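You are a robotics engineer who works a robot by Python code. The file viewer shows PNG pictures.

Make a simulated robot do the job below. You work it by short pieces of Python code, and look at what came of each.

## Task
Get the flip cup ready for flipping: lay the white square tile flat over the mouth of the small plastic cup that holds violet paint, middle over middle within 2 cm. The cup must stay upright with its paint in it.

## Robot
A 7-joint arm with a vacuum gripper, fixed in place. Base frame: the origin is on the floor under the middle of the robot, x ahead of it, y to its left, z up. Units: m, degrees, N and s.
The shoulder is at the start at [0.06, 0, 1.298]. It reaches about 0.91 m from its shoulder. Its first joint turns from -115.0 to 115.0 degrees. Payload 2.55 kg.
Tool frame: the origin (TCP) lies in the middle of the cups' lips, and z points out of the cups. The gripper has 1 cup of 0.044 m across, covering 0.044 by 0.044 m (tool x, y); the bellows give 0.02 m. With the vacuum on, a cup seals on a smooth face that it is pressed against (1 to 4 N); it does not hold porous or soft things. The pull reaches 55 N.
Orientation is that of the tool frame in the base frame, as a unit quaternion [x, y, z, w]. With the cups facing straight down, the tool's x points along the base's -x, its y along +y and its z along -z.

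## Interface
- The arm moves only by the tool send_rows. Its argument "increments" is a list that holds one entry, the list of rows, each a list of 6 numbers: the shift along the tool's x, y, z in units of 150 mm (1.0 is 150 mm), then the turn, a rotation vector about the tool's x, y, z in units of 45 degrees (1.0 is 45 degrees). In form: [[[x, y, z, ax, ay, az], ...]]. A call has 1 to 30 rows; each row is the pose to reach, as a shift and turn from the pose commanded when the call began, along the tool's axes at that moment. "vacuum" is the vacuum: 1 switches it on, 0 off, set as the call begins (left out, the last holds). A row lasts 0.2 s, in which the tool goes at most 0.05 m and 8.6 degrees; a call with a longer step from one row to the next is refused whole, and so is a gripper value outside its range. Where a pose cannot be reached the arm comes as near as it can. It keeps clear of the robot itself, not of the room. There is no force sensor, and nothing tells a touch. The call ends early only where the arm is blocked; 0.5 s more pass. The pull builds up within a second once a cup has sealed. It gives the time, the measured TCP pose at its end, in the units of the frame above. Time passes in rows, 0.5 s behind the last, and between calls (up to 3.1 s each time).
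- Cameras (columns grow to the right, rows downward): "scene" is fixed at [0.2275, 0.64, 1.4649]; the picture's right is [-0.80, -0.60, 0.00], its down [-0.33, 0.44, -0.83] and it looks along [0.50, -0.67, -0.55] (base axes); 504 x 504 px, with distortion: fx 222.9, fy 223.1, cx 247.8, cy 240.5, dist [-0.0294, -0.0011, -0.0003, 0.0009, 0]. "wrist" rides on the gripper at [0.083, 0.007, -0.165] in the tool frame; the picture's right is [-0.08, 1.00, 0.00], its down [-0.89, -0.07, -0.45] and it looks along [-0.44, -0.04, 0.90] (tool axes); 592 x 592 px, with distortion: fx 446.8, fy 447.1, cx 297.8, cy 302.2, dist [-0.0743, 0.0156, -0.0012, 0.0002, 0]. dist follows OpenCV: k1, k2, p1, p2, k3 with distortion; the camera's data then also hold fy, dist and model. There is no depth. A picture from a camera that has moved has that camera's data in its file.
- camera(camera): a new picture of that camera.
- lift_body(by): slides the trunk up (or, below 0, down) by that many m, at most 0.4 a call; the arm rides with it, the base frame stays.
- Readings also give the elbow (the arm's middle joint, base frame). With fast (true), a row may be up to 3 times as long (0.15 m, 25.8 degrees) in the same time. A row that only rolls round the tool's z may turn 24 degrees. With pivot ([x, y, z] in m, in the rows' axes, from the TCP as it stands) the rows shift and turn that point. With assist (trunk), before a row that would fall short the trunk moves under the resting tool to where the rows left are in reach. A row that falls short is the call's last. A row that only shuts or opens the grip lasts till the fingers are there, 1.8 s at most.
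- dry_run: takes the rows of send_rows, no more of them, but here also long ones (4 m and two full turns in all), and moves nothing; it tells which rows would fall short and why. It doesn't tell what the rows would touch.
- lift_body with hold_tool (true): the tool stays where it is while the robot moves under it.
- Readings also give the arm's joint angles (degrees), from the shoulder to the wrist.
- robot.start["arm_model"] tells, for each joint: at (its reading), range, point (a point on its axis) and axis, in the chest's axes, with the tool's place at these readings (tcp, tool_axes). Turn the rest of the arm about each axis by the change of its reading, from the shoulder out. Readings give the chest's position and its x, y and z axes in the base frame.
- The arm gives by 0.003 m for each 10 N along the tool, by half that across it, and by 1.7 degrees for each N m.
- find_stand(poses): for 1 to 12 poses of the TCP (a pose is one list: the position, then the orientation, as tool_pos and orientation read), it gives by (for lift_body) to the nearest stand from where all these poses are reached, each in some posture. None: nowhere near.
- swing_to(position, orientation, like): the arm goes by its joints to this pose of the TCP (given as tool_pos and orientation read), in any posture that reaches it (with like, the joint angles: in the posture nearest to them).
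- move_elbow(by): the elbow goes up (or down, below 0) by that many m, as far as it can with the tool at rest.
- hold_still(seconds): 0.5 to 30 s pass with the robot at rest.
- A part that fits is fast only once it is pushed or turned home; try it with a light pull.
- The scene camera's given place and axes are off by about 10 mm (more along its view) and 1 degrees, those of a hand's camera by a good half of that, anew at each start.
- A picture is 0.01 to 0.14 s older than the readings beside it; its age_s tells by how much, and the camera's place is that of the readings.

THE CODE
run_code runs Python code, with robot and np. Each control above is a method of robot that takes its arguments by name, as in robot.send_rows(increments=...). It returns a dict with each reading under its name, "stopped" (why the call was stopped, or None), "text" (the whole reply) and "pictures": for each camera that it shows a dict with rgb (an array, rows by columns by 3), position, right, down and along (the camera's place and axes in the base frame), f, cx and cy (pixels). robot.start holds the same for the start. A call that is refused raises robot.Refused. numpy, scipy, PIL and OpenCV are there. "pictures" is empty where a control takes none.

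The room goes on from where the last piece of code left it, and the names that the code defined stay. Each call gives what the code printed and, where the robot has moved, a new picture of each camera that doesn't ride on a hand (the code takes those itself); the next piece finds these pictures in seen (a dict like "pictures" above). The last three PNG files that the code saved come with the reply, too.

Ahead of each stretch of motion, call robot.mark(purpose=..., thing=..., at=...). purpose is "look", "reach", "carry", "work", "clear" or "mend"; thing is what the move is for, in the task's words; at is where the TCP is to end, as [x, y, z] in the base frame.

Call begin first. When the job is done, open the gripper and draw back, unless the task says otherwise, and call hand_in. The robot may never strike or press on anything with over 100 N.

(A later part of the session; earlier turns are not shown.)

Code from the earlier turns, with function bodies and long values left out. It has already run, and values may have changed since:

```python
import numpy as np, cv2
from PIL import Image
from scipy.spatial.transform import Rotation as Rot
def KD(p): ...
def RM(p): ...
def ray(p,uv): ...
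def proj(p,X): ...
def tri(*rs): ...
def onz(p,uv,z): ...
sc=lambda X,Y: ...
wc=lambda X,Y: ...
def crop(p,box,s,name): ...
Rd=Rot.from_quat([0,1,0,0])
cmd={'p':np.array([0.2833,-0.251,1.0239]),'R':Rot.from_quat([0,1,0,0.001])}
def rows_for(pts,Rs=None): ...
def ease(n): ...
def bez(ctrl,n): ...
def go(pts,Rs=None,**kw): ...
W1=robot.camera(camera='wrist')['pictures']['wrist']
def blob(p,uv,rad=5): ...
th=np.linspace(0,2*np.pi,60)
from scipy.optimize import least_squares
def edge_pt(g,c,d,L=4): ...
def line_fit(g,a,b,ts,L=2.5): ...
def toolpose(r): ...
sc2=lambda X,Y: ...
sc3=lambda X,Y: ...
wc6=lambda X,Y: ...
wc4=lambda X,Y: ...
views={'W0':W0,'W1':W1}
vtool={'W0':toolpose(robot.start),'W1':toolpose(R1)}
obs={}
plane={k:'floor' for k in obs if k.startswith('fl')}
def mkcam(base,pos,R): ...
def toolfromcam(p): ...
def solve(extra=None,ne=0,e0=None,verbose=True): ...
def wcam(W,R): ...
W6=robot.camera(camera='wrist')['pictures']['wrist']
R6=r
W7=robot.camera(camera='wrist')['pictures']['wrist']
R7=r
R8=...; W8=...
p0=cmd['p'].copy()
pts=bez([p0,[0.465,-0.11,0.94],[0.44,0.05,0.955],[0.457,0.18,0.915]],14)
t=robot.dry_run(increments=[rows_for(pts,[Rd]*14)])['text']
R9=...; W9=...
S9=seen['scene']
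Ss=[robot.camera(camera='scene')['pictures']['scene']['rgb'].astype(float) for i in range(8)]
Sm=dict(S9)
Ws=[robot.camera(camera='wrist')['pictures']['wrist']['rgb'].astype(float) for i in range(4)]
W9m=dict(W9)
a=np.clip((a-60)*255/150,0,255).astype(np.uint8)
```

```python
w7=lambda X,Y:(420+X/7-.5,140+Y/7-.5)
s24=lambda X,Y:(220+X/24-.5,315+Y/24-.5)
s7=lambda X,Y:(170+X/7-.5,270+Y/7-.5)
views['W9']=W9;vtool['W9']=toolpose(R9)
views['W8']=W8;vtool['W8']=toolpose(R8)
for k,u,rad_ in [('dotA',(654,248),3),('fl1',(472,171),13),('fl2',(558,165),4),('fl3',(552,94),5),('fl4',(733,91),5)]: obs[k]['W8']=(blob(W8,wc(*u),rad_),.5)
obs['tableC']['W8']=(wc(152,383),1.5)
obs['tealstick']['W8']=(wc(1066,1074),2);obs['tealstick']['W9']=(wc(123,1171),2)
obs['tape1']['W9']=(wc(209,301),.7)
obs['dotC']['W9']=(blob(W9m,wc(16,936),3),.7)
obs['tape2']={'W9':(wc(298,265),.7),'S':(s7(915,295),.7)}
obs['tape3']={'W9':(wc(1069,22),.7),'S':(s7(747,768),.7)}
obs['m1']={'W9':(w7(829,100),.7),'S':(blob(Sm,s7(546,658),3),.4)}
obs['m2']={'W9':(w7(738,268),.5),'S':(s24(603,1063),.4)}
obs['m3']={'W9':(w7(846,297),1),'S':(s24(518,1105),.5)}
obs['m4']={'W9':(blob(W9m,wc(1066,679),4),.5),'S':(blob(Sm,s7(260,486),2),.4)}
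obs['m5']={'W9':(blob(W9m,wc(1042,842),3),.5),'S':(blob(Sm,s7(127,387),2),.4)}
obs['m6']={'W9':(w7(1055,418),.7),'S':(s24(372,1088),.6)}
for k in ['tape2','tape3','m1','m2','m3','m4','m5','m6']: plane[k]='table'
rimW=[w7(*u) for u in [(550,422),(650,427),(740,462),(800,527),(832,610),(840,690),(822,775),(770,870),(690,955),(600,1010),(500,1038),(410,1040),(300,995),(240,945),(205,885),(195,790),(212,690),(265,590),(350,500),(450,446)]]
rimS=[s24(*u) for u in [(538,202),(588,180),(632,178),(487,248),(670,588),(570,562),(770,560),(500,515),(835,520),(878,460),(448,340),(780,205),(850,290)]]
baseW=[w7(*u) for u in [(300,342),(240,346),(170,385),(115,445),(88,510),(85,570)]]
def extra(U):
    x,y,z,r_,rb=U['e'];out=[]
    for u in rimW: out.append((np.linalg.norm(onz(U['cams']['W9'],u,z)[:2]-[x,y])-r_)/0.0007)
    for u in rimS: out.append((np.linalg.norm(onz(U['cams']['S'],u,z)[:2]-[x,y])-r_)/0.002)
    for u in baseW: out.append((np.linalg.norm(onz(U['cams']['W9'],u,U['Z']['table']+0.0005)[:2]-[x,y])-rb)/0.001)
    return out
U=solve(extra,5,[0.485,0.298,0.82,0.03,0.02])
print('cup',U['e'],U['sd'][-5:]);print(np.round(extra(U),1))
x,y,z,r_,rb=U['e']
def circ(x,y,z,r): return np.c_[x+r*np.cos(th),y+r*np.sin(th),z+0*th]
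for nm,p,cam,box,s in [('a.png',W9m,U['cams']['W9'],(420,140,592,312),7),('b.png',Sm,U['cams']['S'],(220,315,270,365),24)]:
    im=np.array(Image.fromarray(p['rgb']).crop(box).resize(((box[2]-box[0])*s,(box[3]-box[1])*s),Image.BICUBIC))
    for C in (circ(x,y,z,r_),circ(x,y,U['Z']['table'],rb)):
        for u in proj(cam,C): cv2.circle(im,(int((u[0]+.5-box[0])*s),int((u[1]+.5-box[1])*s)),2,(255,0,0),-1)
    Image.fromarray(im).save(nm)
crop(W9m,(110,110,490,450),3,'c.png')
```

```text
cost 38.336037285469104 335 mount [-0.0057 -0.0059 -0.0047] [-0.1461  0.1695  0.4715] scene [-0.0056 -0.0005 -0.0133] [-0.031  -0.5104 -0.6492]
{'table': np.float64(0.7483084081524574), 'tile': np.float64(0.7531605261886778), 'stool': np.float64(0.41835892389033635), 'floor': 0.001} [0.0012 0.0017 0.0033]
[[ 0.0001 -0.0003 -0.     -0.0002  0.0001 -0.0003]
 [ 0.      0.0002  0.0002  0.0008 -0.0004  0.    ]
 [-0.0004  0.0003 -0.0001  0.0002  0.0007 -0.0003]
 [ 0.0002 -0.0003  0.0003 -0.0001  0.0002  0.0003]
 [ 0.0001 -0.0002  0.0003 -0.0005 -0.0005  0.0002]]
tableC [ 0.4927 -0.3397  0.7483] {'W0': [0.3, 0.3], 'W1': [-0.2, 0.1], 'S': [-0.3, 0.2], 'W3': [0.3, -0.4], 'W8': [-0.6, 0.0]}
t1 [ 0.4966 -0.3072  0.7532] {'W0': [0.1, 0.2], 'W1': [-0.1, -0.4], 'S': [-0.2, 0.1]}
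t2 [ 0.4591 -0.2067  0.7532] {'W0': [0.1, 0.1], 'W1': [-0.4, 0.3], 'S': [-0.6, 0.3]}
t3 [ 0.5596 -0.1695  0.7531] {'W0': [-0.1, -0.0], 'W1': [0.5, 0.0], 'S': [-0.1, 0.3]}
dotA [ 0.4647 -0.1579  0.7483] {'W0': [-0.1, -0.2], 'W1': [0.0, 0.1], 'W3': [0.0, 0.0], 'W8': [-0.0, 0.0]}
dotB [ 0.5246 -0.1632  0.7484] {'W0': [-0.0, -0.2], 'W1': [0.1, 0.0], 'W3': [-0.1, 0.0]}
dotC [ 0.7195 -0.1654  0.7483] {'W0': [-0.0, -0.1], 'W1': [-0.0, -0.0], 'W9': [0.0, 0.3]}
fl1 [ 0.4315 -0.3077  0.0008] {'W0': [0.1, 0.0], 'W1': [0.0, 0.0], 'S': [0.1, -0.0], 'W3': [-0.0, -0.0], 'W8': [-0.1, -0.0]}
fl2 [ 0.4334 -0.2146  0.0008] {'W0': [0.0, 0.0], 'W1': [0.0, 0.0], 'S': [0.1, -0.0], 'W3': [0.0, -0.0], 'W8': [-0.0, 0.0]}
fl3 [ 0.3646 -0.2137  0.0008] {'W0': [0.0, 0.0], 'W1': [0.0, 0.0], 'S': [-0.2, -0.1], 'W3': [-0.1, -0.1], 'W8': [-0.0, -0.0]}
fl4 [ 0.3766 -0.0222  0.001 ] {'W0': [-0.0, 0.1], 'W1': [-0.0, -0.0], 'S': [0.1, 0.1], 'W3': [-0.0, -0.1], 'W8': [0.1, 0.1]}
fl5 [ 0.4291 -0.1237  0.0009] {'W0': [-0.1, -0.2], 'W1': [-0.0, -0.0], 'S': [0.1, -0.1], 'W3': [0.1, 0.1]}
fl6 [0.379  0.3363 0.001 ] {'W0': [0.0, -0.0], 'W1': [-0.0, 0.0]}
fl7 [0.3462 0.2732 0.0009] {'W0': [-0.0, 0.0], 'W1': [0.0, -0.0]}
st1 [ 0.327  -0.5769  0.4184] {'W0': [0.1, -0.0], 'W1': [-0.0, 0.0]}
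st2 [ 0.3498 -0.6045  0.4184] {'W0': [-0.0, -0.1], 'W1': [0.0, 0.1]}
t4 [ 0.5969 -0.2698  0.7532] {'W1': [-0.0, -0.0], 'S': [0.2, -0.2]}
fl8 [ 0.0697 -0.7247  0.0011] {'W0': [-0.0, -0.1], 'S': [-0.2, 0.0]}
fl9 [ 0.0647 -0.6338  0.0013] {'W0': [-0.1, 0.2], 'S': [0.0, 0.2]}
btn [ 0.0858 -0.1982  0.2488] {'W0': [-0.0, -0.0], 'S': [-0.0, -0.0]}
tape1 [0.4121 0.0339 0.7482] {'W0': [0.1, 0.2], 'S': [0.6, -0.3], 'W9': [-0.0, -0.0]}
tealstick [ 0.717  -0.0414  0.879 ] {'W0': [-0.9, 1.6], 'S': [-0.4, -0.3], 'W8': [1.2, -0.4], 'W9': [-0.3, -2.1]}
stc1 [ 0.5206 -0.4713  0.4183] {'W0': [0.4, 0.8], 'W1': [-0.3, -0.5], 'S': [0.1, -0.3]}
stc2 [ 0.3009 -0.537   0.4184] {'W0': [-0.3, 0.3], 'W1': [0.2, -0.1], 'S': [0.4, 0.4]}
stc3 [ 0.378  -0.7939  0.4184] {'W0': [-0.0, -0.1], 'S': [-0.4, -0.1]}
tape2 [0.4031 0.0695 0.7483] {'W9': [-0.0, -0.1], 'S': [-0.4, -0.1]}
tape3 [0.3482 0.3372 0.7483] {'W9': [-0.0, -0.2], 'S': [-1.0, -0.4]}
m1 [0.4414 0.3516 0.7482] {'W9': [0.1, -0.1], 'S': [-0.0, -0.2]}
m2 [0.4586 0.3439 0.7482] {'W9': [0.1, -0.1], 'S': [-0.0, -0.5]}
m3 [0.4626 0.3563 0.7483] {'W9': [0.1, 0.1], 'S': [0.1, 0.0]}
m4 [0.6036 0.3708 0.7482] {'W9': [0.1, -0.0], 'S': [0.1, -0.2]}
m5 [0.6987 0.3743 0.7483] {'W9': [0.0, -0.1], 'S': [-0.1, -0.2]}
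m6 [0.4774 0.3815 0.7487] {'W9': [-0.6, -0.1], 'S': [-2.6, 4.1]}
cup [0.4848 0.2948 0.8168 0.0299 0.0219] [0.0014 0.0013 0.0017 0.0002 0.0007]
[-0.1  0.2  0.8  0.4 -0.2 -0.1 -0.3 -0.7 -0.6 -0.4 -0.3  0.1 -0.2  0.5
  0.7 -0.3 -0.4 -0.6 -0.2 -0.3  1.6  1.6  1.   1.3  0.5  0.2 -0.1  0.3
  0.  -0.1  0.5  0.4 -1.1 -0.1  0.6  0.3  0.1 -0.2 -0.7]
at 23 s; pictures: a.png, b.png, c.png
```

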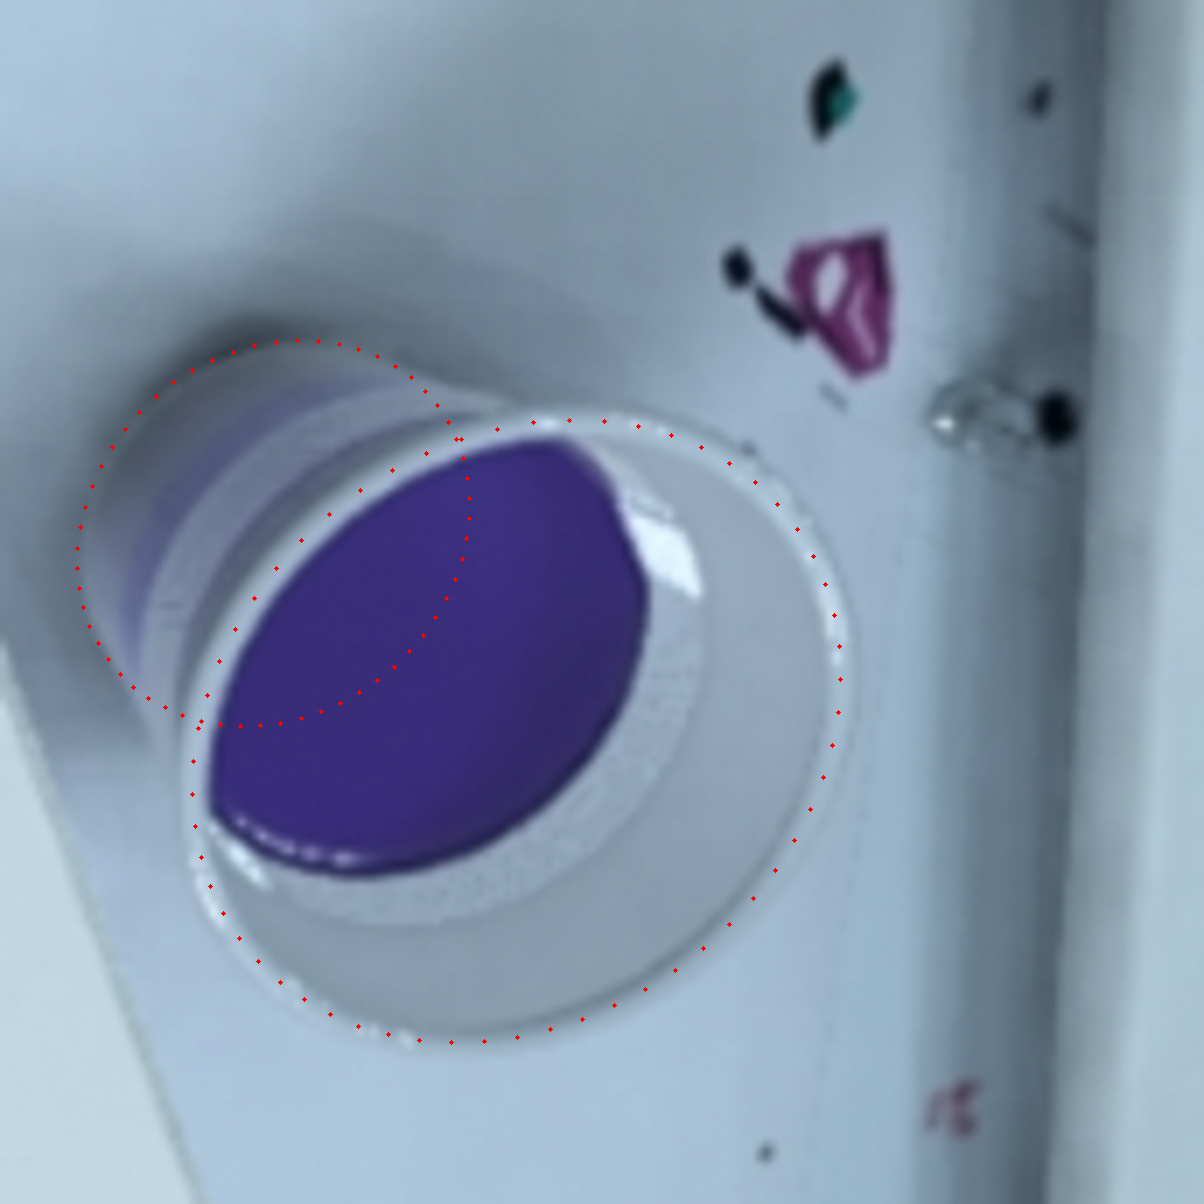

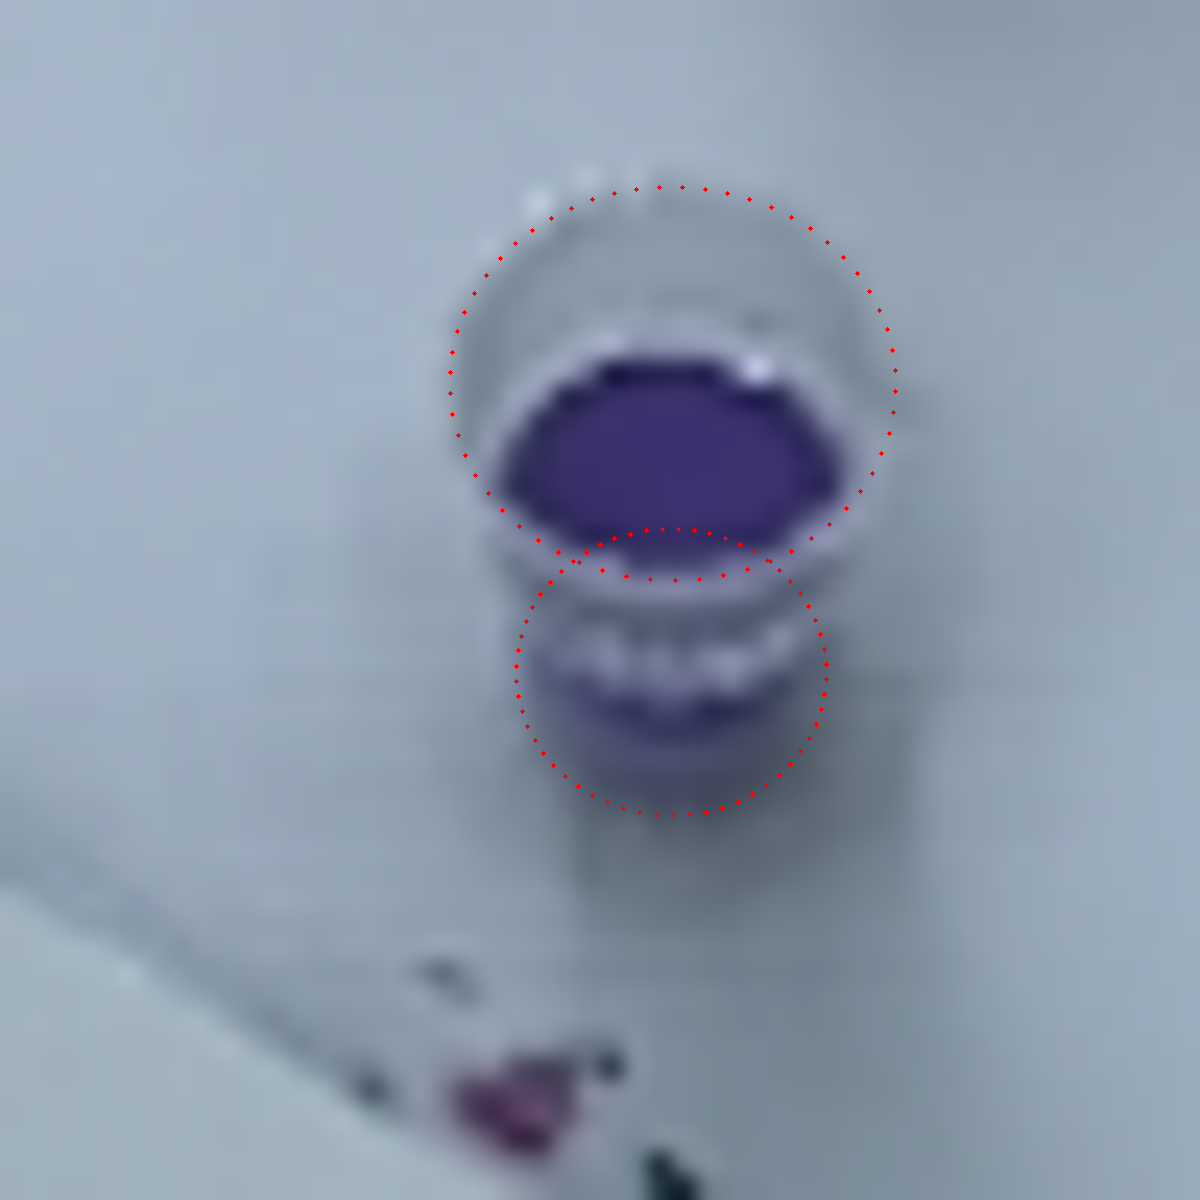

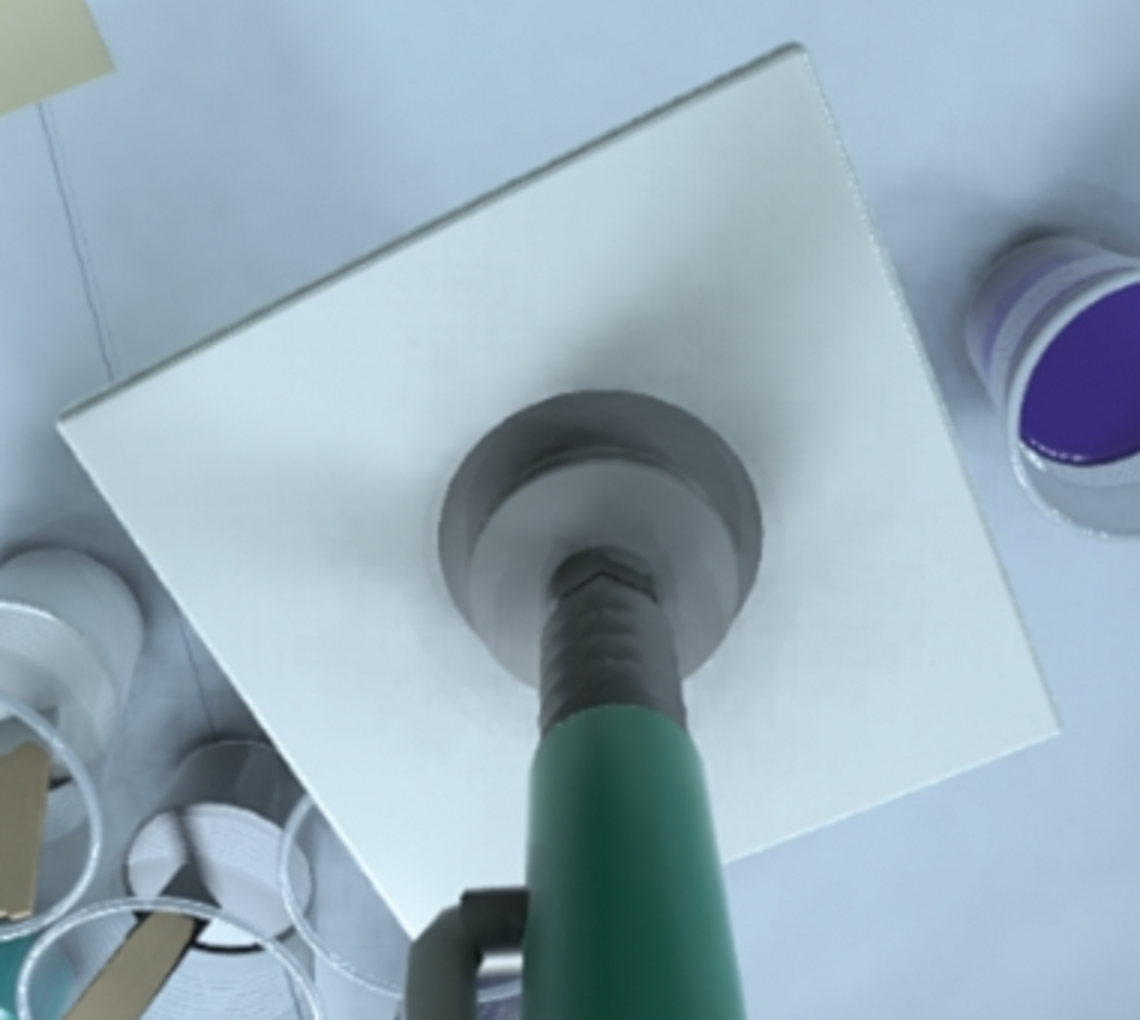

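```python
ct=mkcam(W9,U['mp'],U['mR'])
def tilefit(us,side=0.107):
    def corners(v):
        L=np.array([[-1,-1,0],[1,-1,0],[1,1,0],[-1,1,0]])*side/2
        return v[:3]+Rot.from_rotvec(v[3:]).apply(L)
    def res(v):
        P=proj(ct,corners(v)); return np.r_[(P[[1,2,3]]-np.array(us)).ravel(),v[3:5]/np.radians(2)*0.5]
    s=least_squares(res,[-0.008,0,0,0,0,-0.35]);return s.x[:3],np.degrees(s.x[3:]),s.fun
print('hanging',tilefit([wc(258,504),wc(756,256),wc(927,708)]))
print('on table',tilefit([wc(254,509),wc(759,254),wc(932,715)]), R7['tool_pos'],toolfromcam(W7)[0],R6['tool_pos'],toolfromcam(W6)[0])
print(cmd['p'],U['tools']['W9'][0])
```

```text
hanging (array([-0.0085, -0.0021, -0.001 ]), array([ -0.5355,   1.1794, -21.0509]), array([ 0.1259,  0.1419,  0.0302, -0.2299, -0.1768,  0.1291, -0.1339,
        0.2949]))
on table (array([-0.0083, -0.0017, -0.0043]), array([  0.7066,  -0.2923, -20.996 ]), array([-0.1102, -0.1349, -0.0362,  0.2114,  0.1675, -0.1103,  0.1766,
       -0.0731])) [0.5881, -0.2609, 0.7491] [ 0.5893 -0.261   0.7503] [0.5906, -0.2637, 0.7489] [ 0.591  -0.2633  0.7481]
[0.457 0.18  0.915] [0.4584 0.1762 0.9143]
at 23 s; pictures: none, as the robot has not moved
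```

```python
cupc=U['e'][:3].copy()
pl=np.array([cupc[0]-0.0085-0.001,cupc[1]+0.002+0.003,0.8205])
robot.mark(purpose='carry',thing='white square tile',at=pl.tolist())
p0=cmd['p'].copy()
pts=bez([p0,[0.467,0.25,0.905],[pl[0],pl[1],0.89],[pl[0],pl[1],0.852]],8)
r=go(pts,[Rd]*8);R10=r
W10=robot.camera(camera='wrist')['pictures']['wrist'];S10=robot.camera(camera='scene')['pictures']['scene']
print(toolfromcam(W10)[0])
crop(W10,(0,0,592,592),2,'a.png')
def overlay(p,cam,box,s,nm,Cs):
    im=np.array(Image.fromarray(p['rgb']).crop(box).resize(((box[2]-box[0])*s,(box[3]-box[1])*s),Image.BICUBIC))
    for C in Cs:
        for u in proj(cam,C): cv2.circle(im,(int((u[0]+.5-box[0])*s),int((u[1]+.5-box[1])*s)),2,(255,0,0),-1)
    Image.fromarray(im).save(nm)
overlay(S10,U['cams']['S'],(213,295,283,365),16,'b.png',[circ(x,y,z,r_),circ(x,y,U['Z']['table'],rb)])
```

```text
t: 25.6
tool_pos: [0.4756, 0.2964, 0.8497]
orientation: [0.0, 1.0, -0.001, -0.001]
joint angles: [-35.4, 48.8, 20.7, 69.5, 0.1, 41.2, 35.4]
elbow: [0.2858, 0.1641, 1.3365]
joints allow a turn about the tool's z of: [130.0, -200.0]
trunk travel left (down, up): [-0.765, 0.225]
chest position: [-0.0026, -0.0001, 1.2121]
chest axes: [[1.0, 0.0, 0.0022], [0.0, 1.0, -0.0003], [-0.0022, 0.0003, 1.0]]
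[0.4753 0.2964 0.8514]
at 26 s; pictures: scene, a.png, b.png
```

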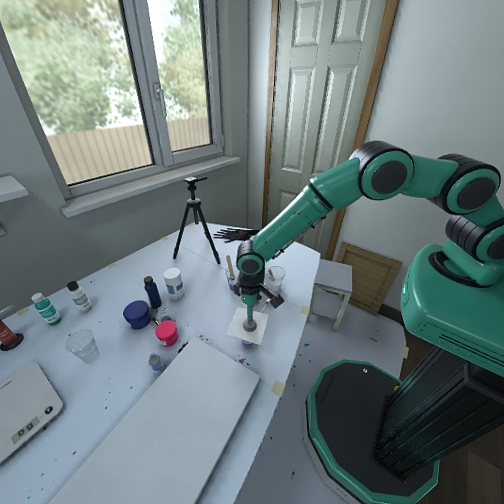

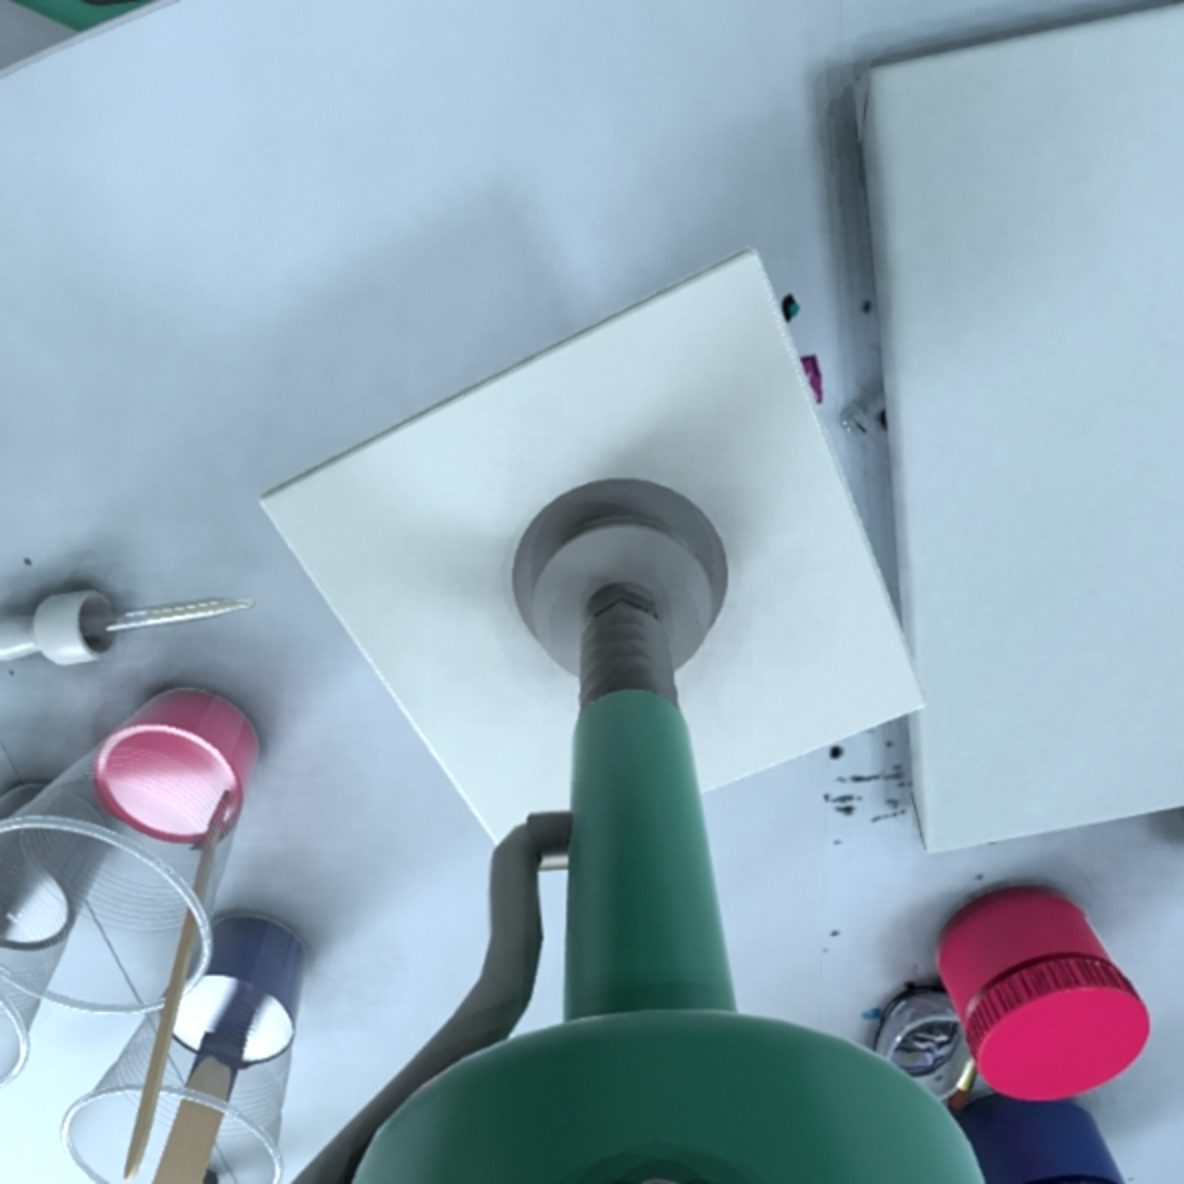

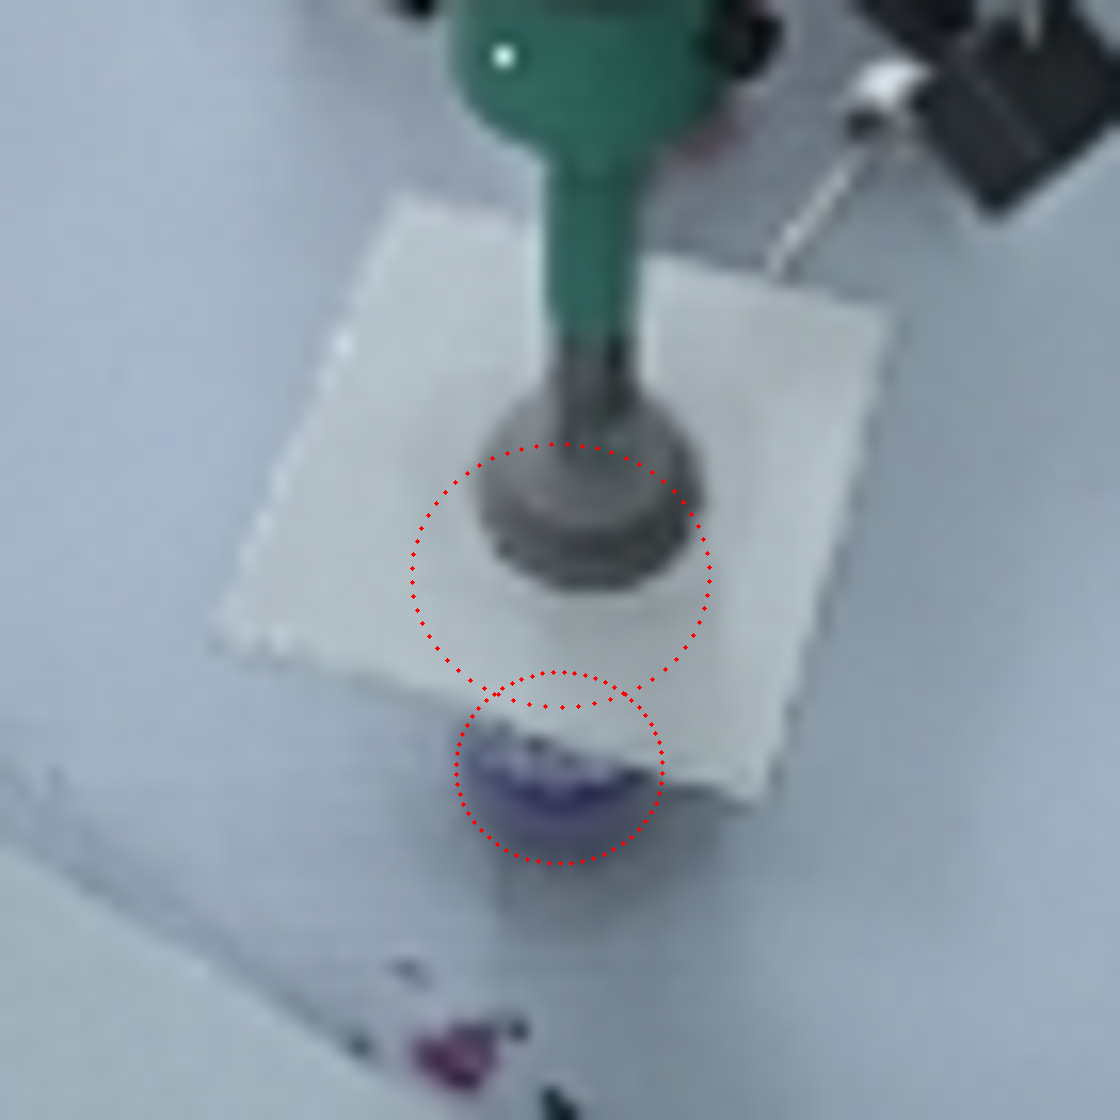

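```python
pl=np.array([cmd['p'][0]+0.0005,cmd['p'][1],0.8212])
robot.mark(purpose='carry',thing='white square tile',at=pl.tolist())
r=go(bez([cmd['p'],pl],7),[Rd]*7);R11=r
W11=robot.camera(camera='wrist')['pictures']['wrist'];S11=robot.camera(camera='scene')['pictures']['scene']
print(toolfromcam(W11)[0])
def liptop(W):
    g=W['rgb'].astype(float).mean(2);return np.mean([edge_pt(g,(xx,239.5),(0,1),5)[1] for xx in (306,308,310,312,314)])
print([round(liptop(W),2) for W in (W1,W7,W8,W9,W10,W11)])
crop(W11,(0,0,592,592),2,'a.png')
overlay(S11,U['cams']['S'],(213,295,283,365),16,'b.png',[circ(x,y,z,r_),circ(x,y,U['Z']['table'],rb)])
```

```text
t: 27.3
tool_pos: [0.4758, 0.2971, 0.8217]
orientation: [0.0, 1.0, 0.0, -0.001]
joint angles: [-35.4, 52.9, 21.0, 66.8, 0.1, 39.3, 35.3]
elbow: [0.2932, 0.166, 1.3157]
joints allow a turn about the tool's z of: [130.0, -200.0]
trunk travel left (down, up): [-0.765, 0.225]
chest position: [-0.0031, -0.0002, 1.2122]
chest axes: [[1.0, 0.0001, 0.0026], [-0.0001, 1.0, -0.0001], [-0.0026, 0.0001, 1.0]]
[0.4771 0.2974 0.8236]
[np.float64(235.63), np.float64(241.79), np.float64(240.55), np.float64(239.61), np.float64(238.85), np.float64(238.29)]
at 27 s; pictures: scene, a.png, b.png
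```

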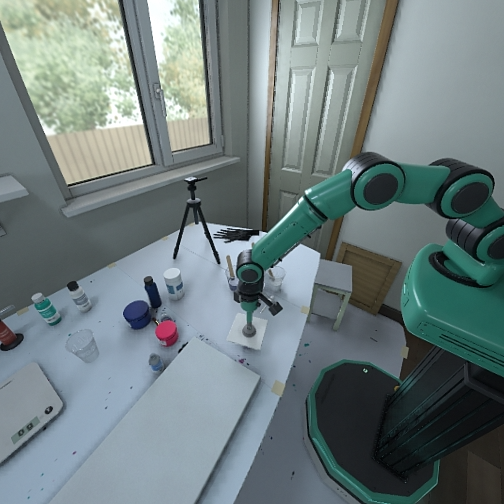

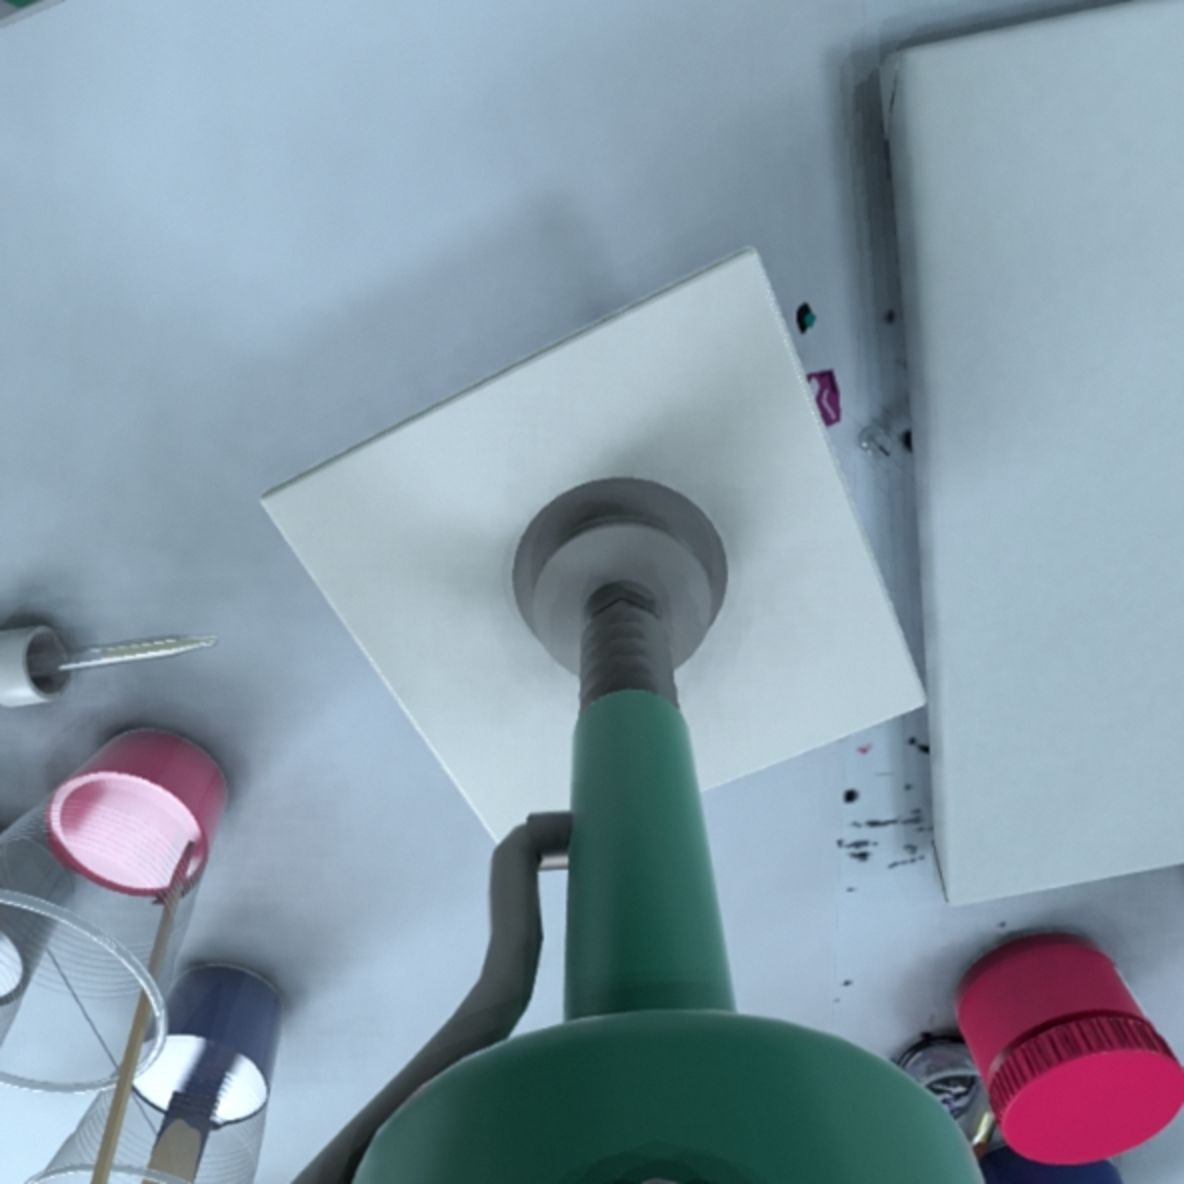

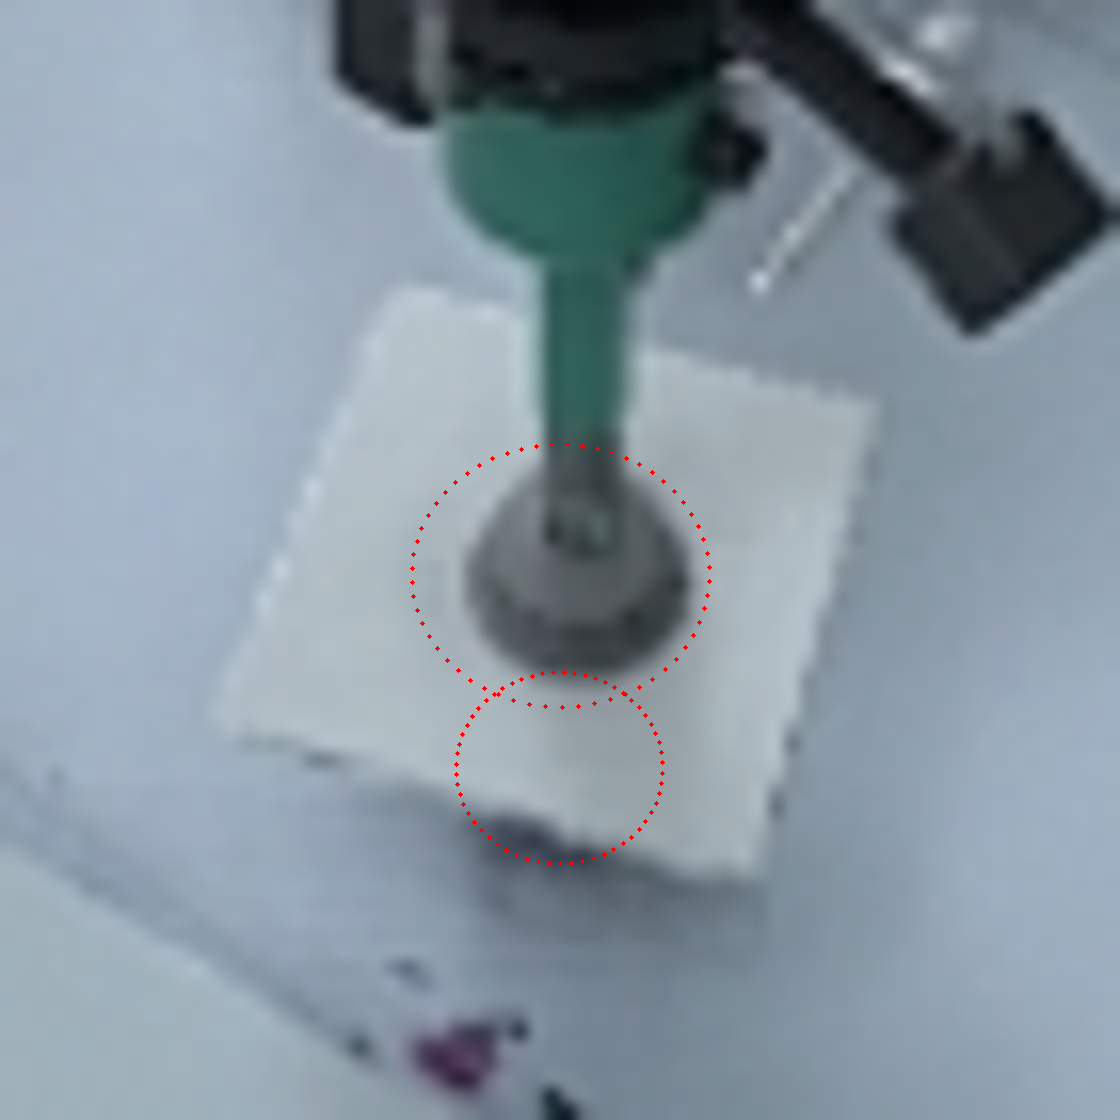

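```python
pl=cmd['p']-[0,0,0.003]
robot.mark(purpose='carry',thing='white square tile',at=pl.tolist())
r=go(bez([cmd['p'],pl],2),[Rd]*2);R12=r
W12=robot.camera(camera='wrist')['pictures']['wrist'];S12=robot.camera(camera='scene')['pictures']['scene']
print(toolfromcam(W12)[0],liptop(W12))
crop(W12,(0,0,592,592),2,'a.png')
overlay(S12,U['cams']['S'],(213,295,283,365),16,'b.png',[circ(x,y,z,r_),circ(x,y,U['Z']['table'],rb)])
```

```text
t: 28.2
tool_pos: [0.476, 0.297, 0.8206]
orientation: [0.0, 1.0, -0.001, -0.001]
joint angles: [-35.4, 53.4, 21.0, 66.5, 0.0, 39.3, 35.4]
elbow: [0.2954, 0.1672, 1.3156]
joints allow a turn about the tool's z of: [130.0, -200.0]
trunk travel left (down, up): [-0.765, 0.225]
chest position: [-0.0031, 0.0002, 1.2128]
chest axes: [[1.0, -0.0001, 0.0031], [0.0001, 1.0, 0.0003], [-0.0031, -0.0003, 1.0]]
[0.4772 0.297  0.8208] 238.68632530283972
at 28 s; pictures: scene, a.png, b.png
```

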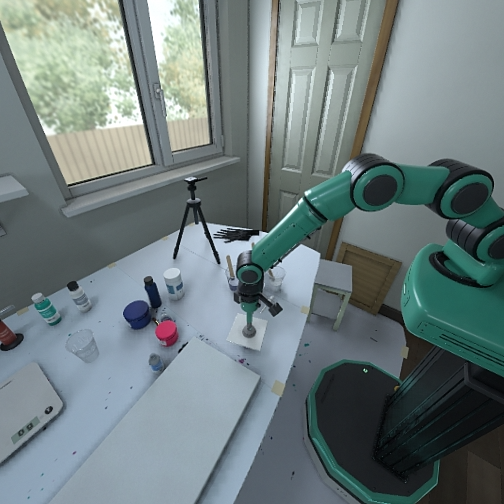

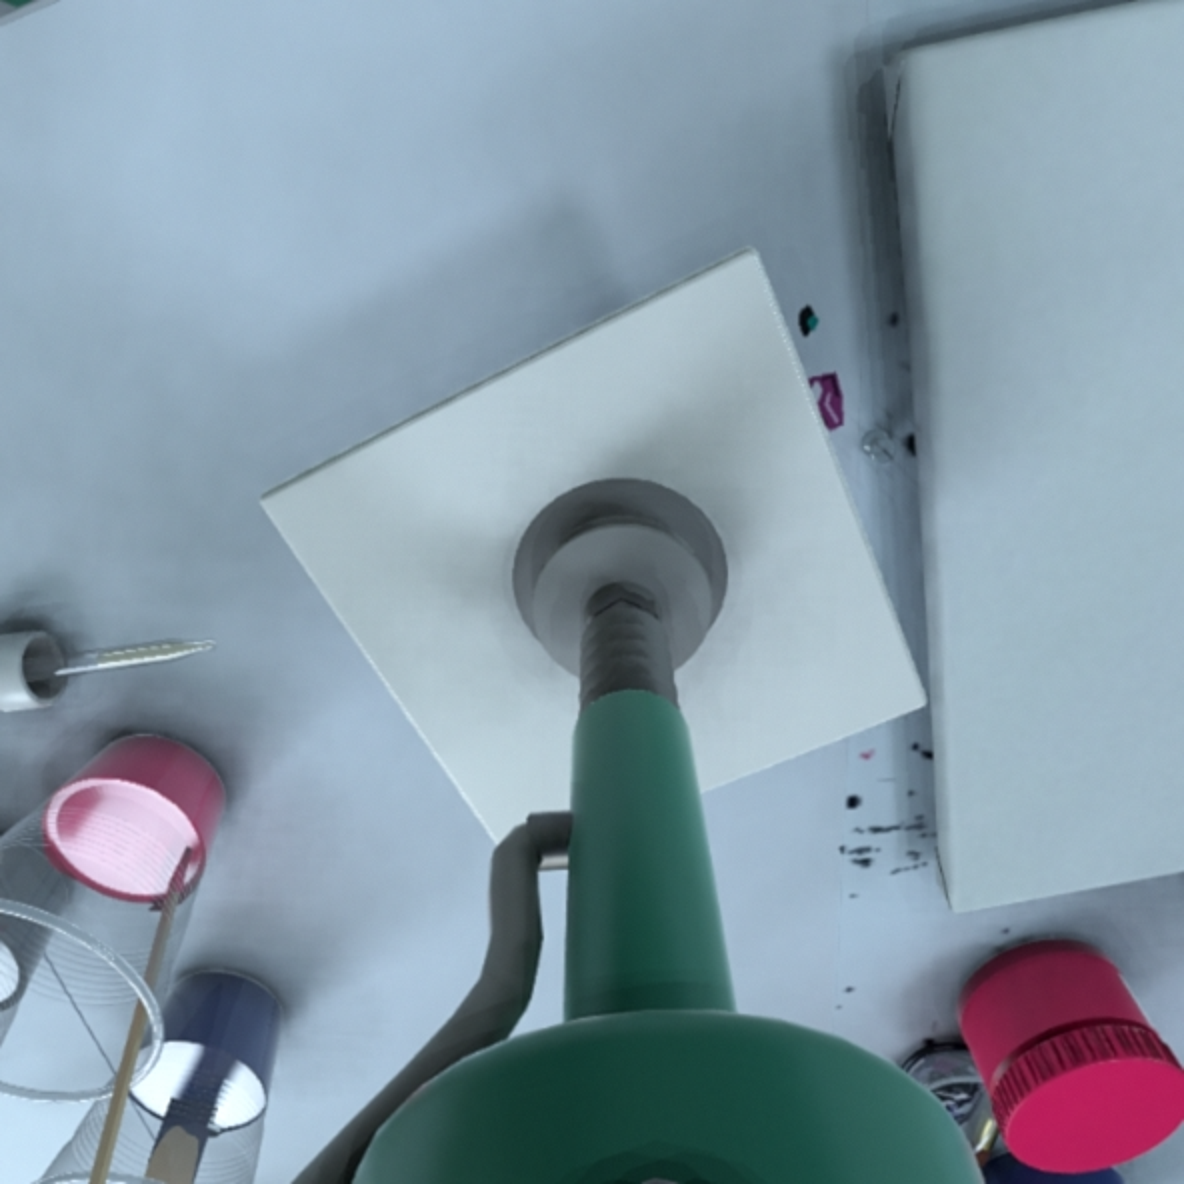

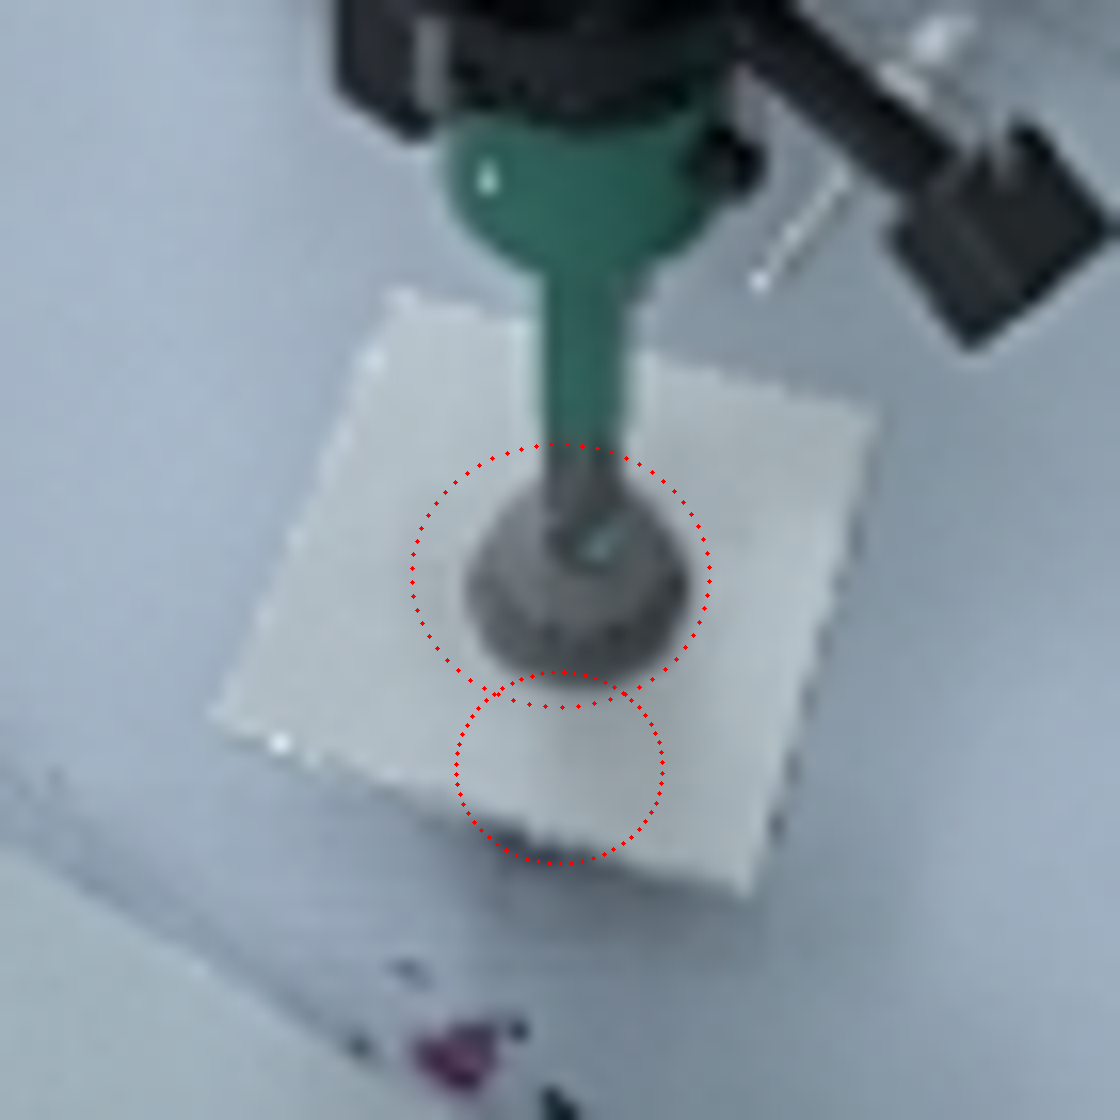

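```python
p0=cmd['p'].copy();endp=np.array([0.43,0.23,0.96])
robot.mark(purpose='clear',thing='white square tile',at=endp.tolist())
pts=np.vstack([[p0]*4,bez([p0,p0+[0,0,0.07],p0+[0,0,0.11],endp],10)])
r=go(pts,[Rd]*len(pts),vacuum=0);R13=r
W13=robot.camera(camera='wrist')['pictures']['wrist'];S13=robot.camera(camera='scene')['pictures']['scene']
crop(W13,(0,0,592,592),2,'a.png')
overlay(S13,U['cams']['S'],(213,295,283,365),16,'b.png',[circ(x,y,z,r_),circ(x,y,U['Z']['table'],rb)])
```

```text
t: 32.3
tool_pos: [0.4301, 0.2268, 0.9592]
orientation: [0.0, 1.0, -0.001, -0.001]
joint angles: [-31.4, 21.4, 23.9, 92.6, 0.0, 42.0, 31.5]
elbow: [0.2261, 0.1016, 1.4429]
joints allow a turn about the tool's z of: [140.0, -200.0]
trunk travel left (down, up): [-0.765, 0.225]
chest position: [0.0006, 0.0029, 1.2126]
chest axes: [[1.0, 0.0, -0.0007], [0.0, 1.0, -0.0019], [0.0007, 0.0019, 1.0]]
at 32 s; pictures: scene, a.png, b.png
```

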